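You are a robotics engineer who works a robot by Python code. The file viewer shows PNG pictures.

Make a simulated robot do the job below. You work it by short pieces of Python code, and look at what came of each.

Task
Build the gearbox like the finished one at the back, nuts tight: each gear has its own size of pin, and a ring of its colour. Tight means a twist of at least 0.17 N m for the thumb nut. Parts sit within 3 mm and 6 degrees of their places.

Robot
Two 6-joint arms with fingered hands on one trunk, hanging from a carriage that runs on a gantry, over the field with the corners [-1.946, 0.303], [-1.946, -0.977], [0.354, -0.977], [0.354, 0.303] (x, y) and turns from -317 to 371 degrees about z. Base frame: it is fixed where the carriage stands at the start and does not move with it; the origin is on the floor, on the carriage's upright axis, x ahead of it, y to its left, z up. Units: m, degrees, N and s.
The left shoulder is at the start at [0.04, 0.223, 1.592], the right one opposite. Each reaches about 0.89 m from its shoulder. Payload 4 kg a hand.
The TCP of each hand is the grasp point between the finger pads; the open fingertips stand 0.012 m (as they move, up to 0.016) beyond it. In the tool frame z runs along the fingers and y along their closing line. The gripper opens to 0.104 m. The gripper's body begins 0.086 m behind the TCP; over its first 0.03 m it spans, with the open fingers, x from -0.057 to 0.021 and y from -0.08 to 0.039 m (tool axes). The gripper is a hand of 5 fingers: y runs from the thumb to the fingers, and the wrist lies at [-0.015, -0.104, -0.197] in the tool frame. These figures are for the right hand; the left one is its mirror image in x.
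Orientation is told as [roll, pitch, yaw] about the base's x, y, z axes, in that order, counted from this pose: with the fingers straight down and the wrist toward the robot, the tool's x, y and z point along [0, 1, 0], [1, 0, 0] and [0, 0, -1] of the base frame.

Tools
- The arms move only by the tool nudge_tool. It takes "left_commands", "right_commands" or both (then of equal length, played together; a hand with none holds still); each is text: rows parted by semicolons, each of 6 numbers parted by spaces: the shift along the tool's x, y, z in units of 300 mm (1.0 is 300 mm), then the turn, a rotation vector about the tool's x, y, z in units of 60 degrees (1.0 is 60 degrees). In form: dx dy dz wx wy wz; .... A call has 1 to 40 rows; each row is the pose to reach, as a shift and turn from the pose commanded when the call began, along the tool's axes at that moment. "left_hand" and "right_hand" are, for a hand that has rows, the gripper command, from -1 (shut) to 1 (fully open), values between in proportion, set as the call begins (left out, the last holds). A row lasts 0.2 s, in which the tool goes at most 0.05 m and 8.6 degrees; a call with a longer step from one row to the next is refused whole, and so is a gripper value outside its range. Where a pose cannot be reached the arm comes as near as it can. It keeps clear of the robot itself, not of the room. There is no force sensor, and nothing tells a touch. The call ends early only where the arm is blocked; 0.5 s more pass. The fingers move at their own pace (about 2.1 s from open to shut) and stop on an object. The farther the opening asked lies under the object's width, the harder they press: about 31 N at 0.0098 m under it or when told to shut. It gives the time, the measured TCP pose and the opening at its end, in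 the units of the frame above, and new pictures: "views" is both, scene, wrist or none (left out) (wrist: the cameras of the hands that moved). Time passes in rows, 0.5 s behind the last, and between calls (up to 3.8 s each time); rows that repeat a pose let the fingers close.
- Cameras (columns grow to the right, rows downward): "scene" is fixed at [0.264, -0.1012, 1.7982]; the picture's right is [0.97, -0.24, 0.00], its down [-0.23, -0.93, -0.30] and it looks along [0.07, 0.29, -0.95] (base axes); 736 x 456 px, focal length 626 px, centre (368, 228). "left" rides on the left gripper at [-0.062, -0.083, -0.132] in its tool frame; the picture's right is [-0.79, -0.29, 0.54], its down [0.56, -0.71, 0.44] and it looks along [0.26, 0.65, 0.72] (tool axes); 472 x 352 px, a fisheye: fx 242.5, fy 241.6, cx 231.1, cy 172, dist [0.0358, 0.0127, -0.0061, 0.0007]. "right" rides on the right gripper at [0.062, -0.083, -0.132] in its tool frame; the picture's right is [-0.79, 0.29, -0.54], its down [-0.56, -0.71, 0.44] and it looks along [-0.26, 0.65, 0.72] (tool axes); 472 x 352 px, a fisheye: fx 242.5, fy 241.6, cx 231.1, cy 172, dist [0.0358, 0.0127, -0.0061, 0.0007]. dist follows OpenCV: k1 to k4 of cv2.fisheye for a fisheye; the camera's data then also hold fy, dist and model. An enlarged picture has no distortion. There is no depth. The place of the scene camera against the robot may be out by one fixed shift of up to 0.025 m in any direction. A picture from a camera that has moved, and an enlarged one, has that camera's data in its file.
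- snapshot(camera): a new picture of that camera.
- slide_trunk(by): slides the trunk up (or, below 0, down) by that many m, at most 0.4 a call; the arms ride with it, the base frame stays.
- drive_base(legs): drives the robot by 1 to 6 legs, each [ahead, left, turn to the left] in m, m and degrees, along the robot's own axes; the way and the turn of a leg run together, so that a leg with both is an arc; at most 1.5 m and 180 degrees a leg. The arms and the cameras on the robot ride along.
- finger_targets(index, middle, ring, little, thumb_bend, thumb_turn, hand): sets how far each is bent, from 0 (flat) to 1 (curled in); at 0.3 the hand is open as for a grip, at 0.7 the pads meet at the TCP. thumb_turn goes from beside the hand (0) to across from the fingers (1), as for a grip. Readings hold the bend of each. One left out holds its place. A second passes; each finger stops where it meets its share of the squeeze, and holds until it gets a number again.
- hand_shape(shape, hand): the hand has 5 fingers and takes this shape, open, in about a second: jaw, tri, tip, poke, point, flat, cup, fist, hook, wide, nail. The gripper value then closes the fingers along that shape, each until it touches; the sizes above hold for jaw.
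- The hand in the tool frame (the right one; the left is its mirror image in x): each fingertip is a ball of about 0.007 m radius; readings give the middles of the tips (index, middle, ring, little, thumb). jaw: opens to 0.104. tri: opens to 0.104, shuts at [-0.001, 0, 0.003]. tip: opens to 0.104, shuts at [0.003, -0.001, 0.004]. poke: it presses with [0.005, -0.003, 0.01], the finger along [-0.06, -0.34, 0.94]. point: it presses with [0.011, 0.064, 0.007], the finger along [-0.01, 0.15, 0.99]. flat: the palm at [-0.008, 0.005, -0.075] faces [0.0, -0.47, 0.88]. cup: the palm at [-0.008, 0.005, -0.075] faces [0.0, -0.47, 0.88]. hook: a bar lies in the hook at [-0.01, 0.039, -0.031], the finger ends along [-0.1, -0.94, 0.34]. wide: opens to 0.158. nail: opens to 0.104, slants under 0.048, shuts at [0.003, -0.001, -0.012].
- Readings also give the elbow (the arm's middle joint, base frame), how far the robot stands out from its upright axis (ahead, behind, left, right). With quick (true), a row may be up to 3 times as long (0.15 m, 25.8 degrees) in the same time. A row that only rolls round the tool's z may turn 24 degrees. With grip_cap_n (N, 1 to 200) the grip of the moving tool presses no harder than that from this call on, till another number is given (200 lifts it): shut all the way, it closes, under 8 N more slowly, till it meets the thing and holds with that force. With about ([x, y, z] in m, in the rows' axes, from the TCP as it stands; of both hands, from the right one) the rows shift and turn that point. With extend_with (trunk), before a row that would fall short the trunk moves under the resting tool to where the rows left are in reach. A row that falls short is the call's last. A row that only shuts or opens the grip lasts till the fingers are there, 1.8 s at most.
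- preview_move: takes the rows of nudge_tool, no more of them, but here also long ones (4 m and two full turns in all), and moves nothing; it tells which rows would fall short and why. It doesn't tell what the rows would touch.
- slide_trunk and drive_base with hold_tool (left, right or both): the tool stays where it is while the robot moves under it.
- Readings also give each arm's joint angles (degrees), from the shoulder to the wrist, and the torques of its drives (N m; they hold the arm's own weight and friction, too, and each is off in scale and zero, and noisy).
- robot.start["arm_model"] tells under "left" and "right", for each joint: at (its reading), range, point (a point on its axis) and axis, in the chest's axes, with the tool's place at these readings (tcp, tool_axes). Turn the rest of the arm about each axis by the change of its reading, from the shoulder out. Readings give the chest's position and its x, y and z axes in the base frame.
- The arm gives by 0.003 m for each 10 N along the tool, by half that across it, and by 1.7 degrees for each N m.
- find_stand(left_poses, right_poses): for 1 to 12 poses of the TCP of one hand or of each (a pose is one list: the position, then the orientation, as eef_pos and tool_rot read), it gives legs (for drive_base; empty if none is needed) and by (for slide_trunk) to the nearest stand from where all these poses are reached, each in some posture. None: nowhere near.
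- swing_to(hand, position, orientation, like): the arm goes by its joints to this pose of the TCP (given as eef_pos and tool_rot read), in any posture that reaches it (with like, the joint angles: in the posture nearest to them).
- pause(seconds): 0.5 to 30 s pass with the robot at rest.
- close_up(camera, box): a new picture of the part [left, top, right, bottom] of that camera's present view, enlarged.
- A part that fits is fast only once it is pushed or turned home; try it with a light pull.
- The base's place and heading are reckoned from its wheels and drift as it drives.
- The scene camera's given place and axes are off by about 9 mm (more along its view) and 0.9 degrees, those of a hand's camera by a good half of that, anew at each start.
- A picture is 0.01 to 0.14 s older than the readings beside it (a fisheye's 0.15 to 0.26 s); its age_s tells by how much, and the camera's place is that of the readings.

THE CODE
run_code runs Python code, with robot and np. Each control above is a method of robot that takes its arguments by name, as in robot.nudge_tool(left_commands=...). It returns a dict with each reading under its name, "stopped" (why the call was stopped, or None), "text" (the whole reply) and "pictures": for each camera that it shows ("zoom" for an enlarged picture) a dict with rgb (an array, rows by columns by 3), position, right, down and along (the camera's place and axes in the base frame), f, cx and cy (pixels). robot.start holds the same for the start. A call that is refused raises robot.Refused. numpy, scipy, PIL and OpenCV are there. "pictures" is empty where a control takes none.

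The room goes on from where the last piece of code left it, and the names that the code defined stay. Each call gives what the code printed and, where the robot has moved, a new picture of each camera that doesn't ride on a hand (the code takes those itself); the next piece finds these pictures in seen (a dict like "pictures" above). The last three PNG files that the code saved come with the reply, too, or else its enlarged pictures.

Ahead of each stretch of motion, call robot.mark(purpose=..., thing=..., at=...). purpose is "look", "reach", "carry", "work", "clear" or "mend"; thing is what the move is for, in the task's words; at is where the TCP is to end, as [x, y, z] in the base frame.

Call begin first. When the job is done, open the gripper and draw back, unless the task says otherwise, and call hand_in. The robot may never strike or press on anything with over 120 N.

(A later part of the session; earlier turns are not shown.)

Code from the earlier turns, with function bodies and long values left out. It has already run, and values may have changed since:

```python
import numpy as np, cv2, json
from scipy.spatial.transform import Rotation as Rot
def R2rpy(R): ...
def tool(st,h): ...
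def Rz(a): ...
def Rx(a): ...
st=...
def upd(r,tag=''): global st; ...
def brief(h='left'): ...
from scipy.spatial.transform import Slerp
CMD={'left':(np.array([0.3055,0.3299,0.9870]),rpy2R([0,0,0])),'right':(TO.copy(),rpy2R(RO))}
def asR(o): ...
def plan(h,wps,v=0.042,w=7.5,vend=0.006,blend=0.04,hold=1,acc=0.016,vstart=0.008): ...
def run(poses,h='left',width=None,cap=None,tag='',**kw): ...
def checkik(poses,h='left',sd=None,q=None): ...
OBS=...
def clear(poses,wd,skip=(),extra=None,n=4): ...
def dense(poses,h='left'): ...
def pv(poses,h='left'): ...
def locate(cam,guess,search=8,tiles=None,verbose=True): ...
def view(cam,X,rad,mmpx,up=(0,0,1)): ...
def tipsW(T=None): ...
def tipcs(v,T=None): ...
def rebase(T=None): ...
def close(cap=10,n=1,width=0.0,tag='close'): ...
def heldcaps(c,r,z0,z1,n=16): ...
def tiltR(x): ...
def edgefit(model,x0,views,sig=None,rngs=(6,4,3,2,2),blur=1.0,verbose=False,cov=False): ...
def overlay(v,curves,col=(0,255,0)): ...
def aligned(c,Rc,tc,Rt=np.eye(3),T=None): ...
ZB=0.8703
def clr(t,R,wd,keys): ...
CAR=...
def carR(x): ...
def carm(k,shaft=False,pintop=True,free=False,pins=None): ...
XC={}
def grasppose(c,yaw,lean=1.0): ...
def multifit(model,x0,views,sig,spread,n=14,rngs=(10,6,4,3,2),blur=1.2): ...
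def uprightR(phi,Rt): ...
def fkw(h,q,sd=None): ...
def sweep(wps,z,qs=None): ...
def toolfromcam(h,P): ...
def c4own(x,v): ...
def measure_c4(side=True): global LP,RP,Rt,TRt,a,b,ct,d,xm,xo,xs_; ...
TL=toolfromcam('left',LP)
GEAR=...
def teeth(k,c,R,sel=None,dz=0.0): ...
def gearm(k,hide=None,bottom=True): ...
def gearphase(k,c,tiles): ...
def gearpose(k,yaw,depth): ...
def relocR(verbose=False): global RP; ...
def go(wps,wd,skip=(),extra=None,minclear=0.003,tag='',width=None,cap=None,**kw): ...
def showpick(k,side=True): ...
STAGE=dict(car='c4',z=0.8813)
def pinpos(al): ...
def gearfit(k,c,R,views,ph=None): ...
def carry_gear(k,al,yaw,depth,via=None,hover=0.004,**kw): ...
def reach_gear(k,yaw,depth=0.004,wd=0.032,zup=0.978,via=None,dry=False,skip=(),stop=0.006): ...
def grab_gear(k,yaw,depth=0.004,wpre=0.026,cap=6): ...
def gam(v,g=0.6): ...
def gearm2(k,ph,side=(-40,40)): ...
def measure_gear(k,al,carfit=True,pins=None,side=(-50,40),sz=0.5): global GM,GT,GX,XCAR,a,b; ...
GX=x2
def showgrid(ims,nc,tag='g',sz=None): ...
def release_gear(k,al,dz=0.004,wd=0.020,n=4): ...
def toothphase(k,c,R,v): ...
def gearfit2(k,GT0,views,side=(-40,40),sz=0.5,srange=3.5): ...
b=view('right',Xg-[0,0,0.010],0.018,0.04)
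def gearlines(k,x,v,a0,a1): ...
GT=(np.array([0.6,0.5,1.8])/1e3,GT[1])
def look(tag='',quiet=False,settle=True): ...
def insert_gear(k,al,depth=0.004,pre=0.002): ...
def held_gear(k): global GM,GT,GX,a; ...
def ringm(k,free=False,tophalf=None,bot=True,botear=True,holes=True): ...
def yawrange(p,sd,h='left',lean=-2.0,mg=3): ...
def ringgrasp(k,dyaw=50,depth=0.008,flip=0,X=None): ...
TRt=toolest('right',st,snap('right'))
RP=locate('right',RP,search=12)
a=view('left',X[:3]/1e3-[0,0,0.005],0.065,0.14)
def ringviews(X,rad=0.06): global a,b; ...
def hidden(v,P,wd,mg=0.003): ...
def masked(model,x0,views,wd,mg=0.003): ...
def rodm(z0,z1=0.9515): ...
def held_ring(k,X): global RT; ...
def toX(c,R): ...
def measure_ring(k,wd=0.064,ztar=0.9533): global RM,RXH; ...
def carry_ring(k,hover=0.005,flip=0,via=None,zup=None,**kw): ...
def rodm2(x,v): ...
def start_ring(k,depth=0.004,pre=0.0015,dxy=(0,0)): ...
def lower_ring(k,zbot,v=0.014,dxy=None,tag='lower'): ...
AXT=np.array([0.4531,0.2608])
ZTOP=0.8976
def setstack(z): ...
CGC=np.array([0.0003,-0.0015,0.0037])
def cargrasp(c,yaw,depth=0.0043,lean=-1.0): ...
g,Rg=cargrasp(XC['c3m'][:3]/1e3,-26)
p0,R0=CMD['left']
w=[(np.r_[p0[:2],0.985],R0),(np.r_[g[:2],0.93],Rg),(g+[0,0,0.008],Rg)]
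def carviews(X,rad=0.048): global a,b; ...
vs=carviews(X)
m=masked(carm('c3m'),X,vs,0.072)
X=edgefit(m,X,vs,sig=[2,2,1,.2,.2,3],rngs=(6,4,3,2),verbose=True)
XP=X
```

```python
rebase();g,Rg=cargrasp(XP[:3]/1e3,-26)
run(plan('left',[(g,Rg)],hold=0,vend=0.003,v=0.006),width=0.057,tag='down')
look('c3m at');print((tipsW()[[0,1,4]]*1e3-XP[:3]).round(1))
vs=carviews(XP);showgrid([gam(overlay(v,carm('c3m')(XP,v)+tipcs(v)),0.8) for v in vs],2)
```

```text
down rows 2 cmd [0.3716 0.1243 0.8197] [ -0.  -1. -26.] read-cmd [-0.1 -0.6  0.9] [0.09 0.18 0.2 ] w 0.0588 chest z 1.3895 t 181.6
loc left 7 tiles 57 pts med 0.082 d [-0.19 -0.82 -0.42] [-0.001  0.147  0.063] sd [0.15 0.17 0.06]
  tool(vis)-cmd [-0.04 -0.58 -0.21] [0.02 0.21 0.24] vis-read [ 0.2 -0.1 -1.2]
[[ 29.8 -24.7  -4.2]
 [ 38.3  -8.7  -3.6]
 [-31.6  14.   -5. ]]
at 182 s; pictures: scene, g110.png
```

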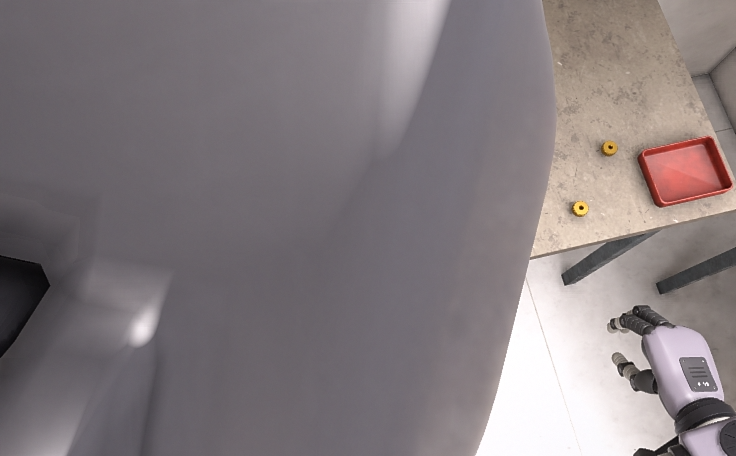

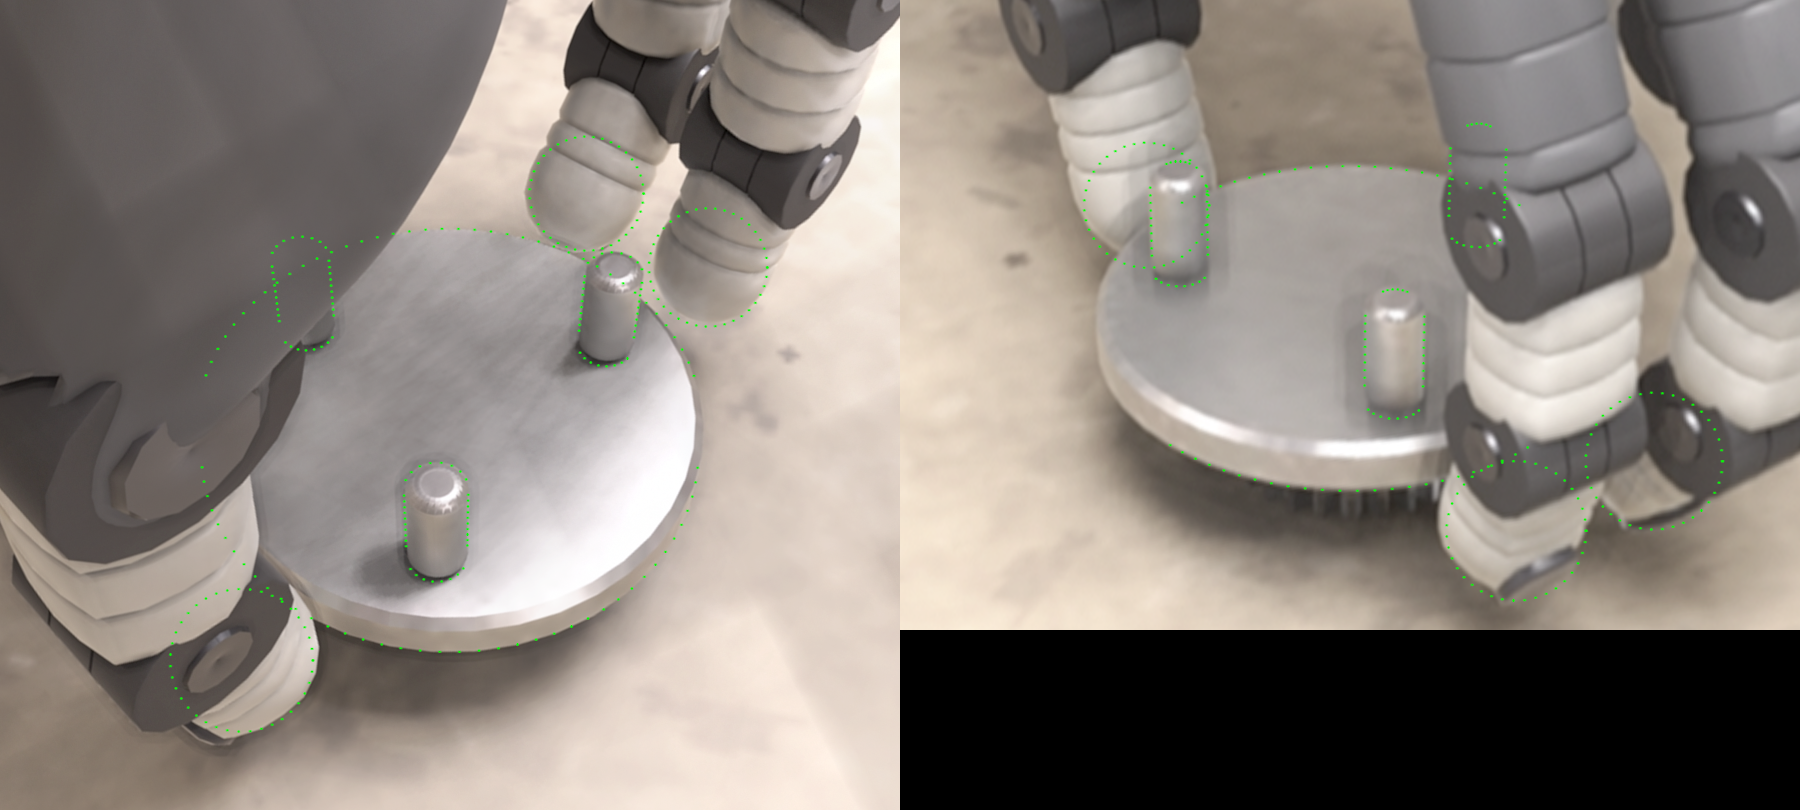

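```python
close(7,n=4);OBS.pop('c3m')
def held_car(k,X,wd=0.047,settle=True,sig=(2,2,2,3,3,3)):
    global CT,CX
    look(k,settle=settle);relocR();X=toX(TL[0]+TL[1]@CT[0],TL[1]@CT[1]) if X is None else X
    vs=carviews(X);m=masked(carm(k),X,vs,wd)
    CX=multifit(m,X,vs,sig,[.4,.4,.5,.7,.7,.7],n=8,rngs=(8,5,3,2));CT=(TL[1].T@(CX[:3]/1e3-TL[0]),TL[1].T@carR(CX))
    print('disc top in tool',(CT[0]*1e3).round(2),'tips in disc frame',((tipsW()[[0,1,4]]*1e3-CX[:3])@carR(CX))[:,2].round(1),'w',st['left_gripper_width'])
    showgrid([gam(overlay(v,m(CX,v)+tipcs(v)),0.8) for v in vs],2)
held_car('c3m',XP,settle=False)
t,R=CMD['left'];robot.mark(purpose='carry',thing='carrier with medium pins',at=[AXT[0],AXT[1],0.91])
run([(t+[0,0,0.003],R),(t+[0,0,0.007],R)],tag='lift')
held_car('c3m',None)
```

```text
close rows 4 cmd [0.3716 0.1243 0.8197] [ -0.  -1. -26.] read-cmd [-0.1 -0.5  1. ] [0.09 0.18 0.2 ] w 0.0463 chest z 1.3894 t 183.8
  tips [-0.0075, 0.0297, 0.0036] [0.0106, 0.031, 0.0049] [-0.0005, -0.0326, 0.0032]
loc left 7 tiles 57 pts med 0.065 d [-0.44 -0.71 -0.41] [-0.009  0.07   0.04 ] sd [0.2  0.19 0.06]
  tool(vis)-cmd [-0.08 -0.55 -0.08] [0.02 0.14 0.22] vis-read [ 0.  -0.1 -1.1]
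  side cam moved [ 0.1 -0.1  0. ]
multifit score 10.57 [371.35 124.76 820.31   0.01   0.38  68.76]
disc top in tool [ 0.85 -0.62 -0.7 ] tips in disc frame [-3.7 -4.9 -4.6] w 0.0463
lift rows 2 cmd [0.3716 0.1243 0.8267] [ -0.  -1. -26.] read-cmd [-1.2  1.2  0.9] [ 0.09  0.18 -0.2 ] w 0.046 chest z 1.3894 t 184.8
loc left 7 tiles 62 pts med 0.065 d [-0.3  -0.44 -0.51] [ 0.041  0.041 -0.058] sd [0.21 0.21 0.07]
  tool(vis)-cmd [-0.27  0.25  0.12] [ 0.03  0.11 -0.26] vis-read [ 0.8 -1.1 -1.1]
  side cam moved [-0.1 -0.1 -0. ]
multifit score 10.59 [371.37 125.83 827.15  -0.81   0.29  67.64]
disc top in tool [ 1.18 -0.57 -0.34] tips in disc frame [-3.6 -4.7 -3.6] w 0.046
at 185 s; pictures: scene, g111.png, g112.png
```

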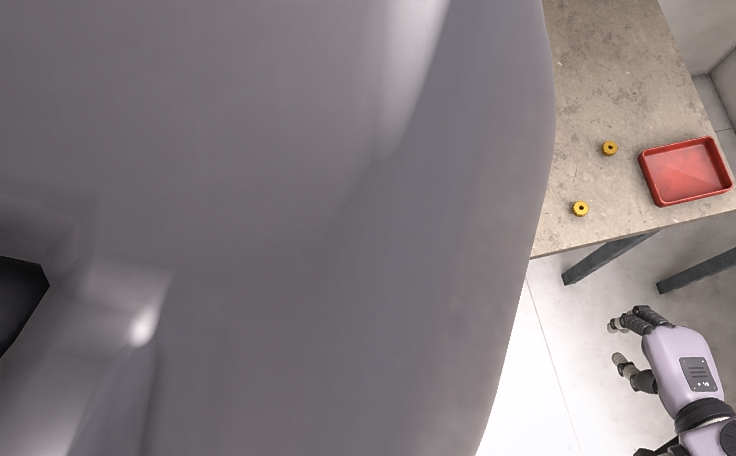

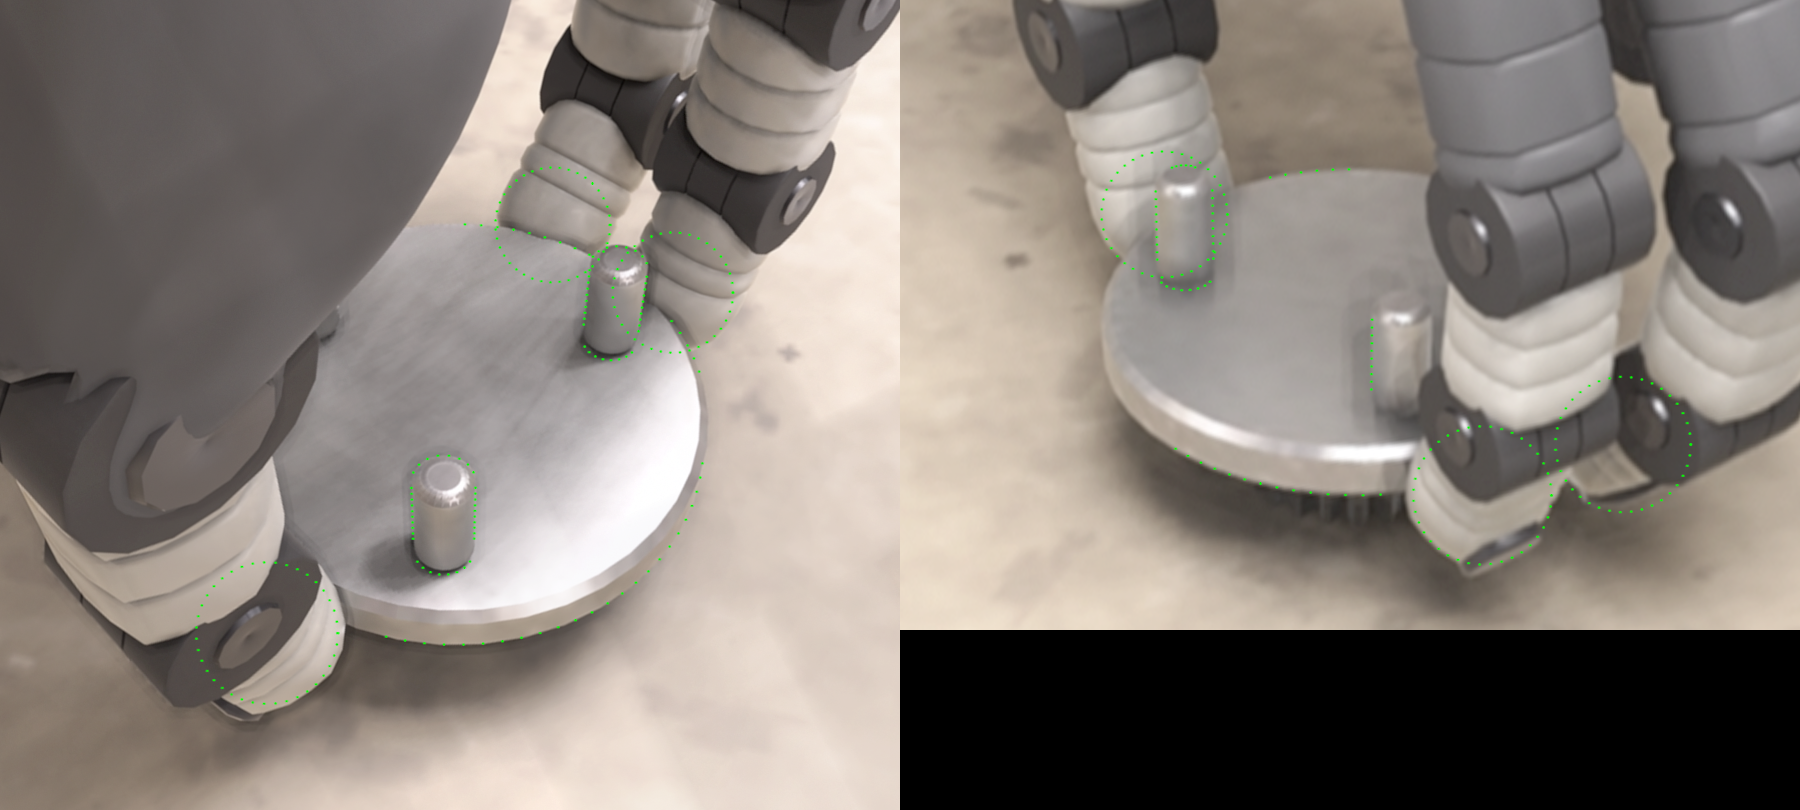

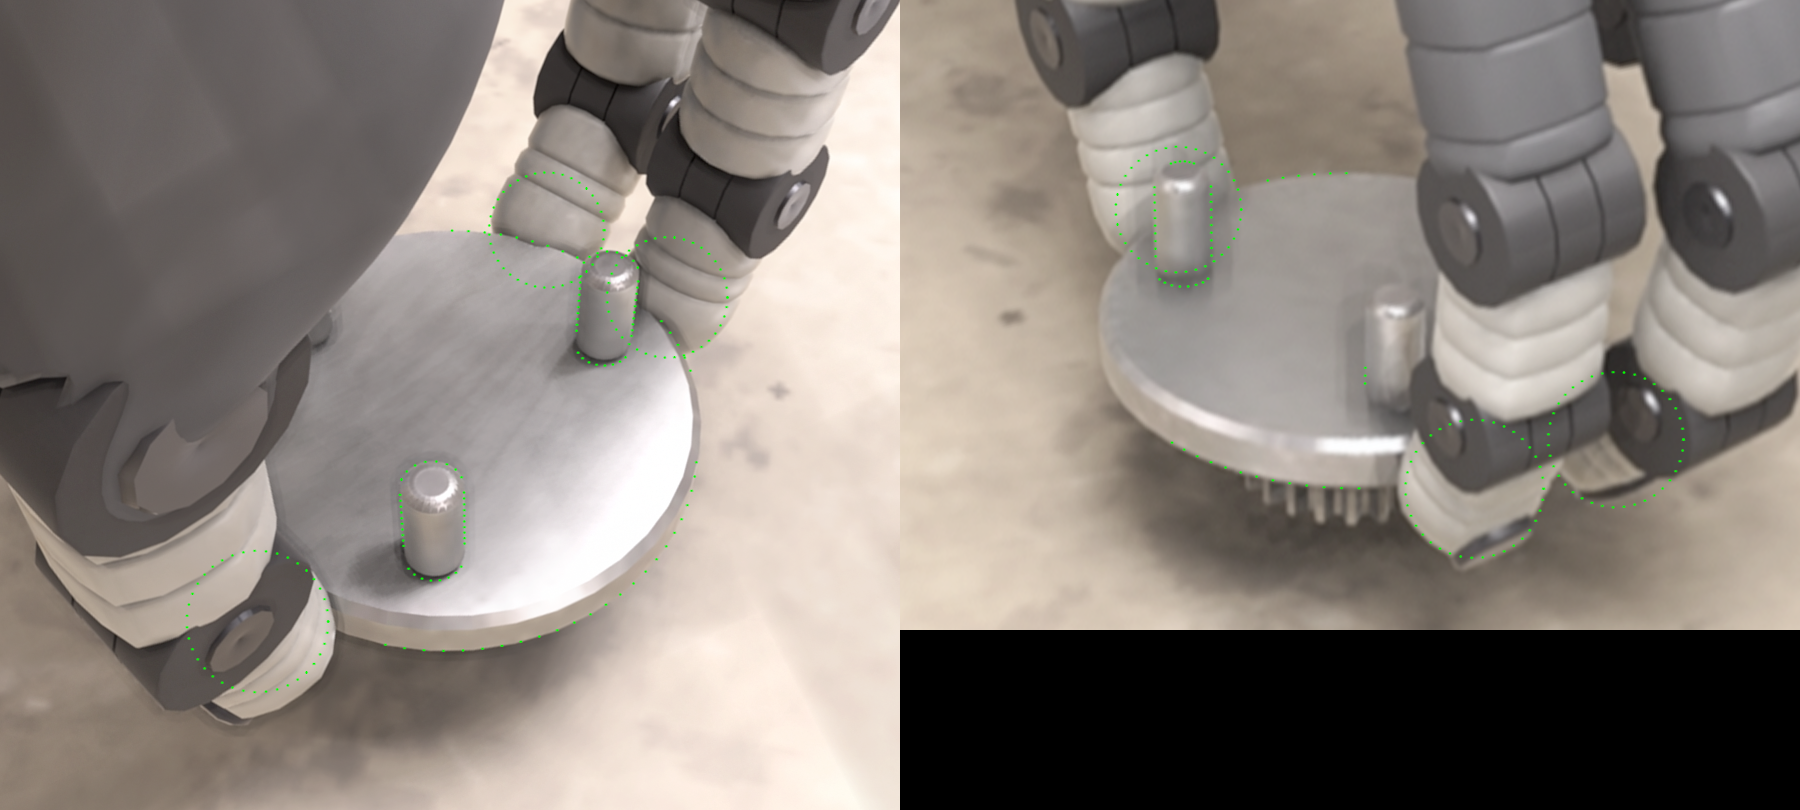

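```python
def carry_car(k,yaw,hover=0.004,via=None,frac=0.15,**kw):
    C=CAR[k];R0c=tiltR(CX[3:5]).T@TL[1];y0=R2rpy(R0c)[2];R=Rz(yaw-y0)@R0c;top=np.r_[AXT,ZTOP+hover+(C['sl']+6)/1e3];t=top-R@CT[0];p0,R0=CMD['left']
    Rm=Slerp([0,1],Rot.from_matrix([R0,R]))
    w=[(np.r_[p0[:2]+(t[:2]-p0[:2])*frac,0.945],Rm(0.45).as_matrix())]+(via or [])+[(np.r_[t[:2]+(p0[:2]-t[:2])*0.05,1.0],R),(t,R)]
    P,r=heldcaps([0,0,0],0.027,-0.006,0,24);P2,r2=heldcaps([0,0,0],0.013,-0.02,-0.005,12)
    go(w,0.047,extra=(CT[0]+np.vstack([P,P2])@CT[1].T,np.r_[r,r2]),tag='carry '+k,v=0.028,w=7,acc=0.008,vstart=0.006,vend=0.004,blend=[0.05]*(len(w)-2)+[0.03],hold=0,**kw)
carry_car('c3m',55)
held_car('c3m',None)
print('sun bottom - axis',(CX[:3]/1e3-carR(CX)[:,2]*0.020-np.r_[AXT,ZTOP])*1e3)
```

```text
ik: err 0.0001 margin 13.1 maxstep 7.2 min|j6| 59 end [ -4.   2. 108. -29. -81.  53.]
clear: stack 4.0(held), rodL 11.7(held), rodR 12.4(index), earR 19.6(index)
carry c3m rows 18 cmd [0.4544 0.2606 0.9213] [ 0.8 -0.8 55. ] read-cmd [-0.1 -0.8  1. ] [ 0.04  0.05 -0.2 ] w 0.0467 chest z 1.3894 t 189.2
loc left 12 tiles 737 pts med 0.085 d [-1.1  -0.05 -0.34] [-0.065 -0.006  0.016] sd [0.02 0.02 0.02]
  tool(vis)-cmd [-1.06 -0.23  0.36] [ 0.05 -0.08 -0.25] vis-read [-1.   0.5 -0.9]
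  side cam moved [ 0.  0. -0.]
multifit score 11.98 [452.36 260.46 922.08  -0.27   0.13 149.2 ]
disc top in tool [ 0.85 -0.48 -0.46] tips in disc frame [-3.6 -4.6 -3.2] w 0.0467
sun bottom - axis [-0.7865 -0.4374  4.4755]
at 190 s; pictures: scene, g113.png
```

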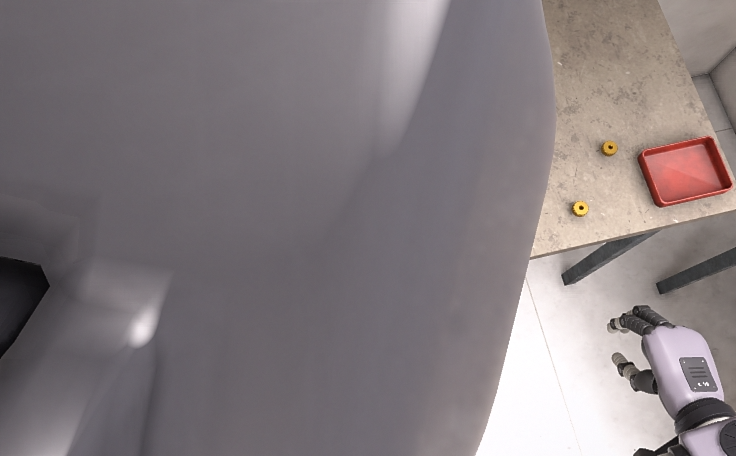

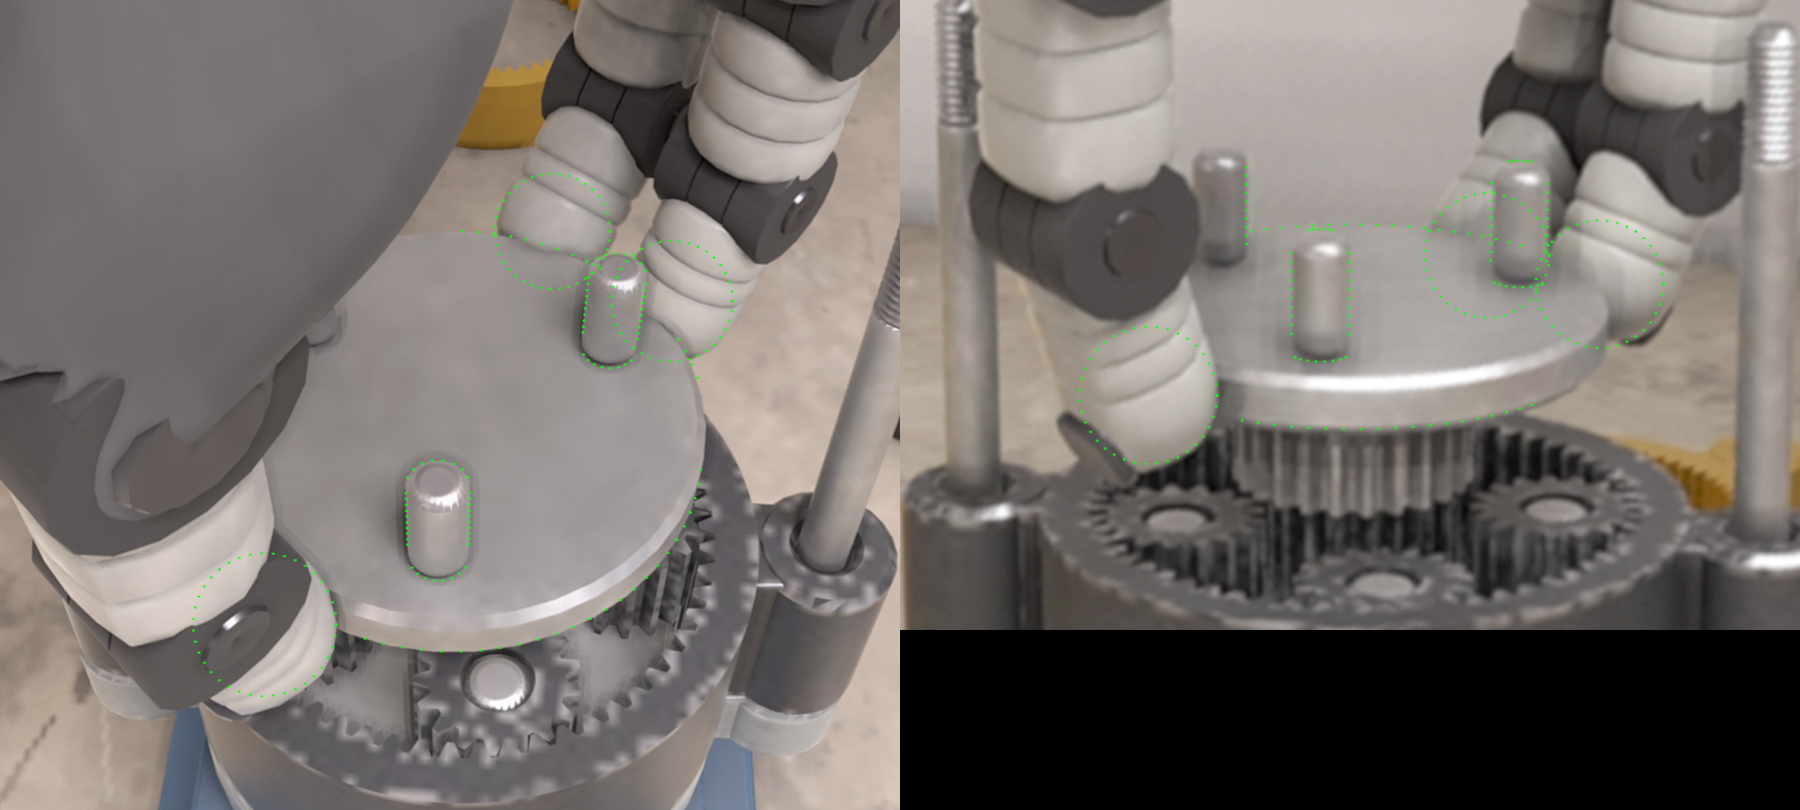

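```python
def insert_car(k,xy,ztcp):
    rebase();L=(CAR[k]['sl']+6)/1e3;R=tiltR(CX[3:5]);bot=CX[:3]/1e3-R[:,2]*L
    t1,R1=aligned(bot,R,np.r_[xy,ZTOP+0.002]);t2=np.r_[t1[:2],ztcp];n=max(2,int(np.ceil((t1[2]-ztcp)/0.003))+1)
    run([(t1+(t2-t1)*u,R1) for u in np.linspace(0,1,n)],tag='insert '+k)
insert_car('c3m',[0.4531,0.2607],0.9107)
held_car('c3m',None)
print('sun bottom - axis',(CX[:3]/1e3-carR(CX)[:,2]*0.020-np.r_[AXT,ZTOP])*1e3)
```

```text
insert c3m rows 4 cmd [0.4541 0.2606 0.9107] [ 0.9 -1.2 54.7] read-cmd [-0.4 -1.2 -0.3] [0.25 0.13 0.06] w 0.0467 chest z 1.3894 t 190.8
loc left 12 tiles 697 pts med 0.087 d [-0.72 -0.32 -0.5 ] [ 0.053 -0.019  0.018] sd [0.02 0.02 0.02]
  tool(vis)-cmd [-0.67 -0.22 -0.27] [ 0.22  0.02 -0.01] vis-read [-0.3  1.1  0. ]
  side cam moved [-0.  0. -0.]
multifit score 11.94 [452.39 260.45 910.9    0.24   0.06 149.26]
disc top in tool [ 0.87 -0.53 -0.46] tips in disc frame [-3.6 -4.6 -3.2] w 0.0467
sun bottom - axis [-0.7333 -0.269  -6.7018]
at 191 s; pictures: scene, g114.png
```

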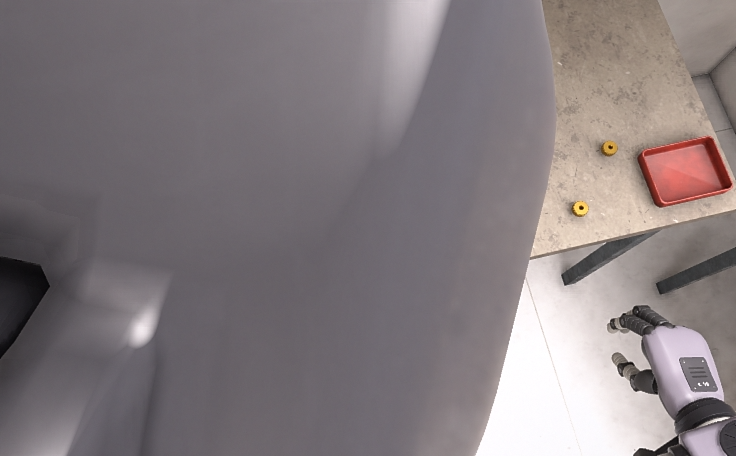

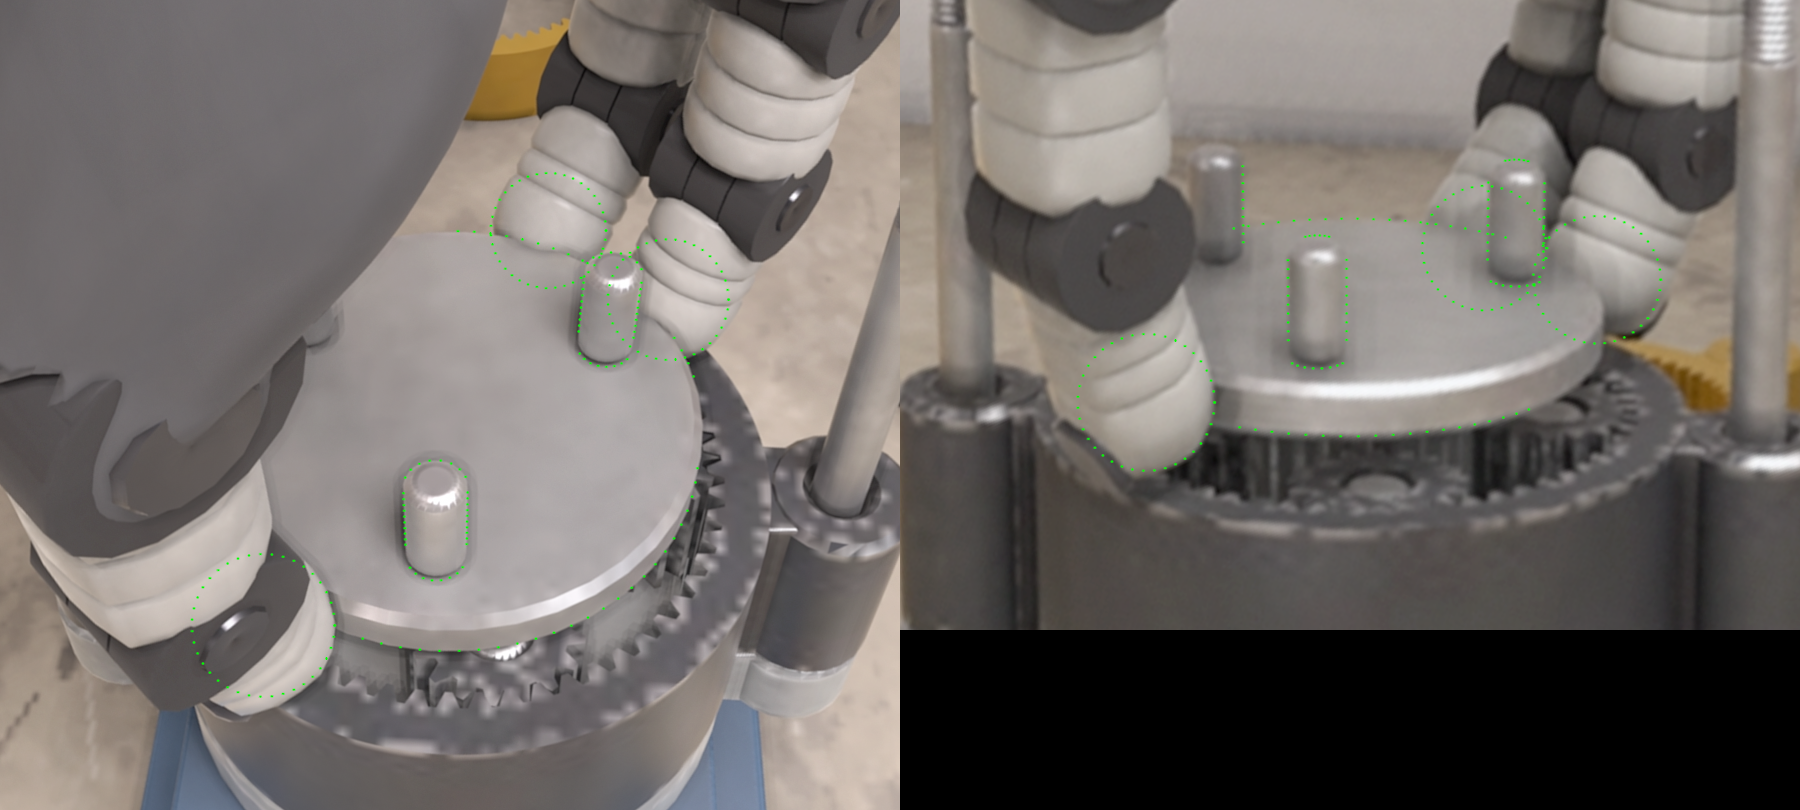

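```python
t,R=CMD['left'];robot.mark(purpose='clear',thing='carrier with medium pins',at=list(t))
run([(t+[0.001,0.0003,0],R)]*4,width=0.060,tag='release')
X=CX.copy();X[2]=903.6
held_car('c3m',X,wd=0.06,settle=False)
```

```text
release rows 4 cmd [0.4551 0.2609 0.9107] [ 0.9 -1.2 54.7] read-cmd [ 1.7 -0.5  0.2] [ 0.19  0.04 -0.05] w 0.0602 chest z 1.3894 t 193.1
loc left 12 tiles 703 pts med 0.092 d [-0.08  0.02 -0.32] [0.029 0.003 0.023] sd [0.02 0.02 0.02]
  tool(vis)-cmd [0.83 0.09 0.3 ] [ 0.23  0.01 -0.01] vis-read [-0.9  0.6  0.1]
  side cam moved [0.1 0.1 0. ]
multifit score 11.43 [454.11 260.78 903.69  -0.27   0.2  148.93]
disc top in tool [ 1.22 -1.39  7.31] tips in disc frame [3.8 4.4 3.4] w 0.0602
at 193 s; pictures: scene, g115.png
```

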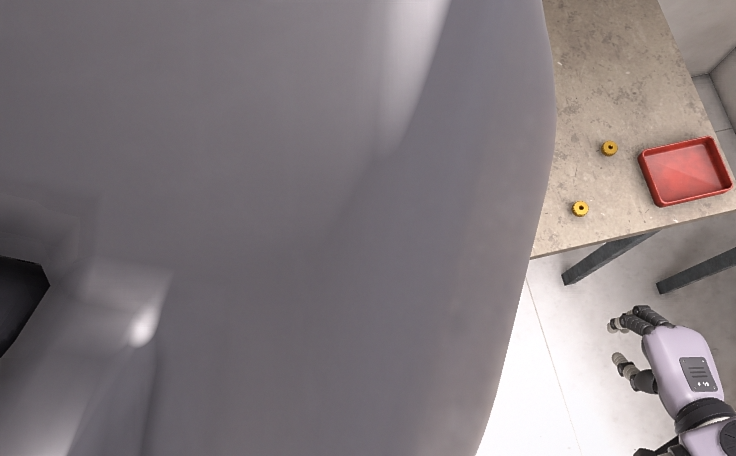

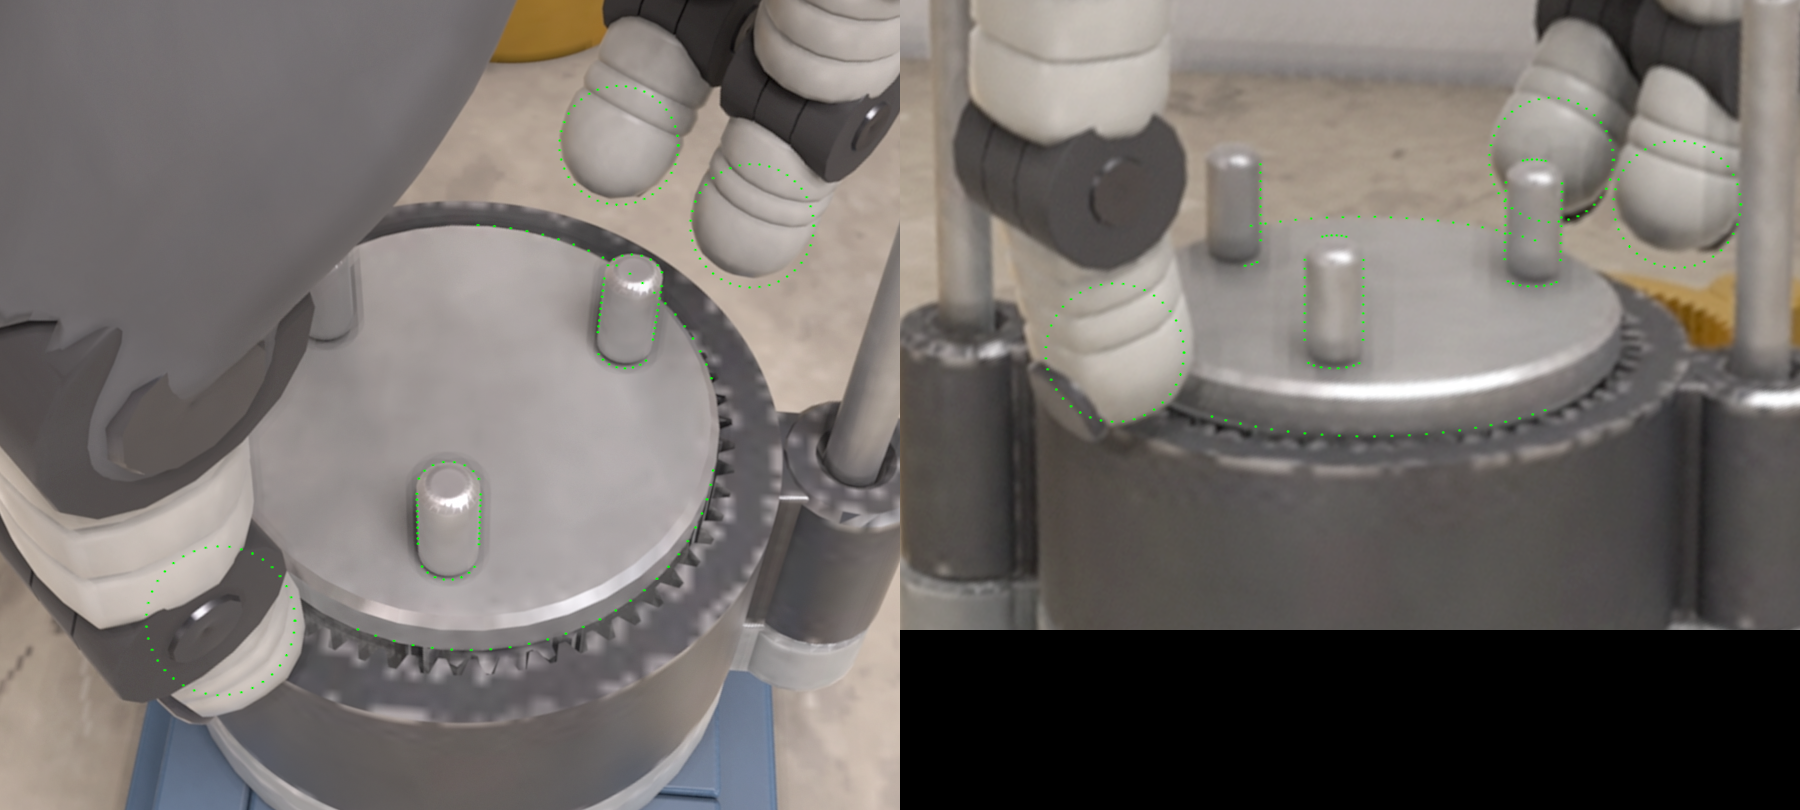

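```python
STAGE['car']='c3m';XCAR=CX.copy();XCAR[3:5]=0
OBS['carrier']=(XCAR[0]/1e3,XCAR[1]/1e3,0.027,XCAR[2]/1e3)
def placetable(k,als,depth=0.004):
    g=GEAR[k]
    for al in als:
        p=pinpos(al);out=[]
        for yaw in range(-120,121,15):
            t,R=grasppose(p+[0,0,g['h']/1e3-0.003-depth],yaw,-2.0)
            out.append('%d:%.0f'%(yaw,min(clr(t+[0,0,dz],R,w_,['rodL','rodR']) for dz in(0,0.01,0.02,0.03) for w_ in(0.012,0.024))*1e3))
        print(al,' '.join(out))
placetable('y',(29,149,269))
def testpose(k,yaws,depth=0.004):
    for yaw in yaws:
        g,Rg=gearpose(k,yaw,depth);p0,R0=CMD['left'];ps=plan('left',[(np.r_[p0[:2],0.985],R0),(g+[0,0,0.075],Rg),(g,Rg)],w=8.3,hold=0)
        print(k,yaw,len(ps),pv(ps[:40])[:110])
testpose('y2',(30,45,60,80,-60));testpose('y3',(-50,-65,-80,-95));testpose('y1',(55,))
```

```text
29 -120:5 -105:4 -90:4 -75:2 -60:-3 -45:-10 -30:-7 -15:-5 0:-11 15:-6 30:0 45:6 60:11 75:15 90:15 105:11 120:5
149 -120:-3 -105:4 -90:11 -75:14 -60:13 -45:13 -30:6 -15:3 0:-4 15:-11 30:-6 45:1 60:8 75:13 90:8 105:4 120:4
269 -120:16 -105:24 -90:17 -75:12 -60:11 -45:8 -30:4 -15:5 0:-3 15:-6 30:3 45:5 60:8 75:12 90:10 105:7 120:6
y2 30 14 left hand would fall short: row 10, 11 (row 10: joint 1 at its end (1 is at the shoulder); short by 0.032 m an
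y2 45 14 every row is in reach
y2 60 14 every row is in reach
y2 80 14 every row is in reach
y2 -60 21 left hand would fall short: row 10, 11, 12, 13, 14, 15, 16, 17, 18, 19, 20, 21 (row 10: the arm can't take tha
y3 -50 20 left hand would fall short: row 13, 14, 15, 16, 17, 18, 19, 20 (row 13: joint 1, 3 at its end (1 is at the sho
y3 -65 21 left hand would fall short: row 14, 15, 16, 17, 18, 19 (row 14: joint 1, 3 at its end (1 is at the shoulder); 
y3 -80 23 left hand would fall short: row 16, 17, 18 (row 16: joint 1, 3 at its end (1 is at the shoulder); short by 0.0
y3 -95 25 every row is in reach
y1 55 10 every row is in reach
at 193 s; pictures: scene
```

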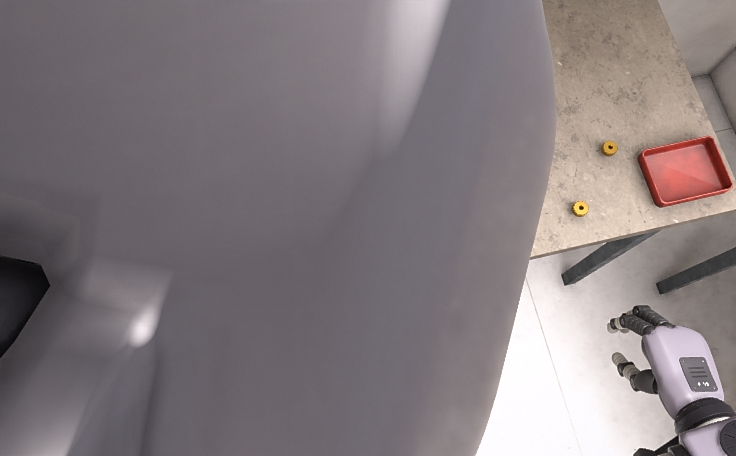

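```python
def slide(by,tag='slide'):
    global RP,TRt
    c0=st['chest position'][2];upd(robot.slide_trunk(by=by,hold_tool='right'),tag)
    CMD['left']=(CMD['left'][0]+[0,0,st['chest position'][2]-c0],CMD['left'][1]);brief();print('read-cmd',(tool(st,'left')[0]-CMD['left'][0])*1e3)
print(min(clr(CMD['left'][0]+[0,0,dz],CMD['left'][1],0.06,['rodL','rodR']) for dz in np.linspace(0,0.07,15)))
slide(0.07)
k='y1';yaw=70;g,Rg=gearpose(k,yaw,0.004);p0,R0=CMD['left']
robot.mark(purpose='reach',thing='yellow gear',at=list(g))
go([([0.345,0.246,0.985],Rg),(g+[0.002,0,0.07],Rg),(g+[0,0,0.007],Rg)],0.045,skip=(k,),width=0.034,blend=0.04,hold=0,tag='reach y1')
look('y1 pre');RP=locate('right',RP,search=10);showpick('y1')
```

```text
0.011147564882816633
left pos [0.4566 0.2595 0.981 ] rot [1.2, -1.3, 54.8] w 0.0602 q [-4.4, 2.0, 0.0, 105.9, -29.3, -79.1, 53.4] chest [0.0442, -0.1164, 1.4568] t 194.8
read-cmd [ 1.5291 -1.4134  2.9   ]
ik: err 0.0000 margin 18.9 maxstep 6.0 min|j6| 58 end [-23.  -2.  89. -46. -58.  90.]
clear: w1 13.5(index), rodL 21.3(index), rodR 25.9(index), earL 55.9(index)
reach y1 rows 10 cmd [0.3102 0.2413 0.8203] [-0. -2. 70.] read-cmd [ 0.4 -2.9  1.2] [0.03 0.09 0.1 ] w 0.0335 chest z 1.4568 t 197.1
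loc left 13 tiles 475 pts med 0.133 d [-0.23 -1.2   0.01] [ 0.034 -0.033  0.062] sd [0.01 0.01 0.01]
  tool(vis)-cmd [ 0.03 -2.38  0.72] [ 0.07 -0.01  0.19] vis-read [-0.3  0.5 -0.8]
loc right 6 tiles 928 pts med 0.121 d [0.07 0.31 0.01] [ 0.007 -0.005  0.001] sd [0.03 0.02 0.02]
at 198 s; pictures: scene, g116.png
```

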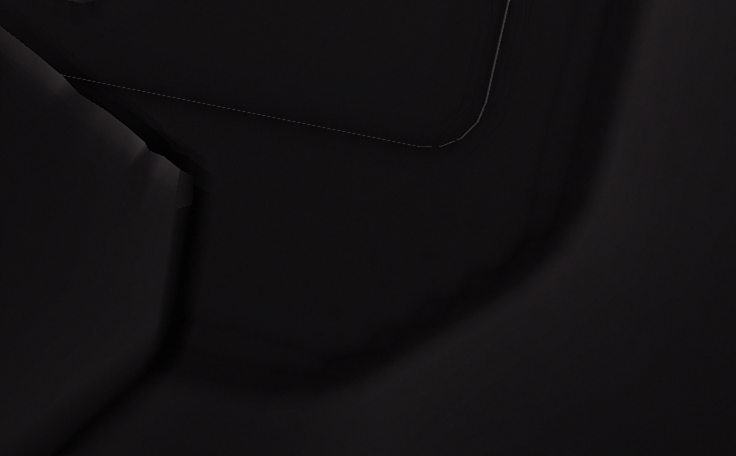

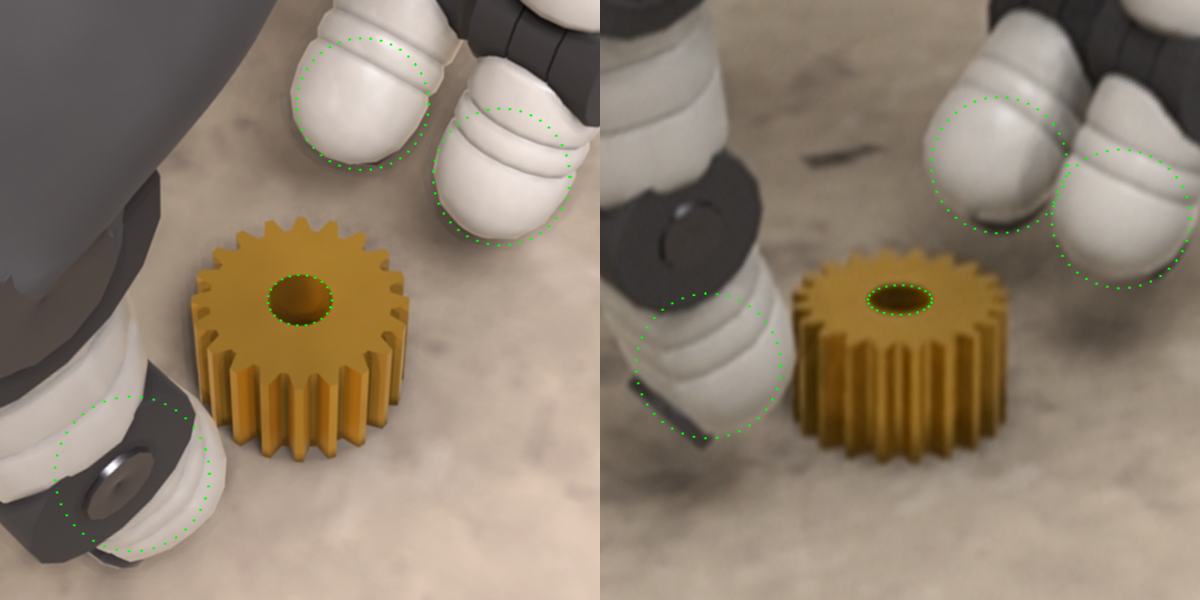

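```python
def carry_gear(k,al,yaw,hover=0.004,via=None,zc=0.99,**kw):
    g=GEAR[k[0]];p=pinpos(al);R0c=tiltR(GX[3:5]*0).T@TL[1];R=Rz(yaw-R2rpy(R0c)[2])@R0c;t=p+[0,0,hover+g['h']/1e3]-R@GT[0];p0,R0=CMD['left']
    robot.mark(purpose='carry',thing={'b':'black','y':'yellow','w':'white'}[k[0]]+' gear',at=list(t-[0,0,hover+0.004]))
    d=np.linalg.norm(t[:2]-p0[:2]);Rm=Slerp([0,1],Rot.from_matrix([R0,R]))(0.25).as_matrix()
    w=[(np.r_[p0[:2]+(t[:2]-p0[:2])*(0.15 if d>0.2 else 0.03),0.94 if d>0.2 else zc-0.005],Rm)]+(via or [])+[(np.r_[t[:2],zc],R),(t,R)]
    go(w,0.012,extra=heldcaps(GT[0],g['Ra']/1e3,0,g['h']/1e3),skip=('stack','block'),tag='carry '+k,v=0.036,blend=[0.05 if d>0.2 else 0.035]*(len(w)-2)+[0.02],hold=0,**kw)
grab_gear('y1',70,depth=0.0042,wpre=0.027)
held_gear('y1')
assert 0.009<st['left_gripper_width']<0.017 and GT[0][2]<0.0018
carry_gear('y1',29,78)
measure_gear('y1',29,side=(0,60))
```

```text
down rows 1 cmd [0.3102 0.2413 0.8131] [-0. -2. 70.] read-cmd [0.8 0.3 0.9] [0.03 0.09 0.1 ] w 0.0293 chest z 1.4568 t 198.3
close rows 4 cmd [0.3102 0.2413 0.8131] [-0. -2. 70.] read-cmd [1.2 0.4 1.4] [0.03 0.09 0.1 ] w 0.0099 chest z 1.4568 t 200.2
  tips [-0.0062, 0.0114, 0.004] [0.0103, 0.0118, 0.0024] [0.0007, -0.0147, 0.0025]
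loc left 13 tiles 445 pts med 0.126 d [-0.53 -0.25 -0.31] [-0.001 -0.044  0.082] sd [0.01 0.01 0.01]
  tool(vis)-cmd [-0.01  0.33  0.38] [0.07 0.01 0.2 ] vis-read [-1.2 -0.1 -1.1]
multifit score 8.00 [308.9  241.46]
multifit score 6.90 [308.84 241.67 813.19   1.24   1.39  17.12]
gear top in tool [ 1.3 -0.4  0.2] tilt [1.2 1.4]
ik: err 0.0000 margin 17.7 maxstep 7.3 min|j6| 59 end [  3.  -0.  88. -38. -82.  79.]
clear: rodR 12.8(held), carrier 16.4(held), rodL 21.4(held), w1 24.0(index)
carry y1 rows 13 cmd [0.4721 0.2701 0.9336] [ 0.  -2.1 78. ] read-cmd [1.8 3.  4.2] [ 0.03 -0.04 -0.  ] w 0.0102 chest z 1.4568 t 203.2
loc left 12 tiles 704 pts med 0.074 d [-0.53  0.93  1.07] [-0.053 -0.054  0.032] sd [0.02 0.02 0.02]
  tool(vis)-cmd [-0.01  1.84  2.65] [-0.13 -0.12 -0.02] vis-read [-1.7 -1.2 -1.4]
  side cam moved [ 0.  -0.1  0. ]
multifit score 7.91 [470.73 271.27]
multifit score 6.82 [470.75 271.26 936.04   1.14   1.65   8.11]
  side: dz 0.6 score 6.0 (median 2.3)
fit [454.14 260.82 903.96   0.16   0.22 149.06] sd [0.01 0.01 0.02 0.04 0.05 0.03] rms 0.44 used [0.52, 0.6]
gear top in tool [ 0.9 -1.3 -0.4] tilt [1.2 1.7]  BORE BOTTOM - PIN TIP [-0.24  1.07  7.05]
at 204 s; pictures: scene, g117.png, g118.png
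```

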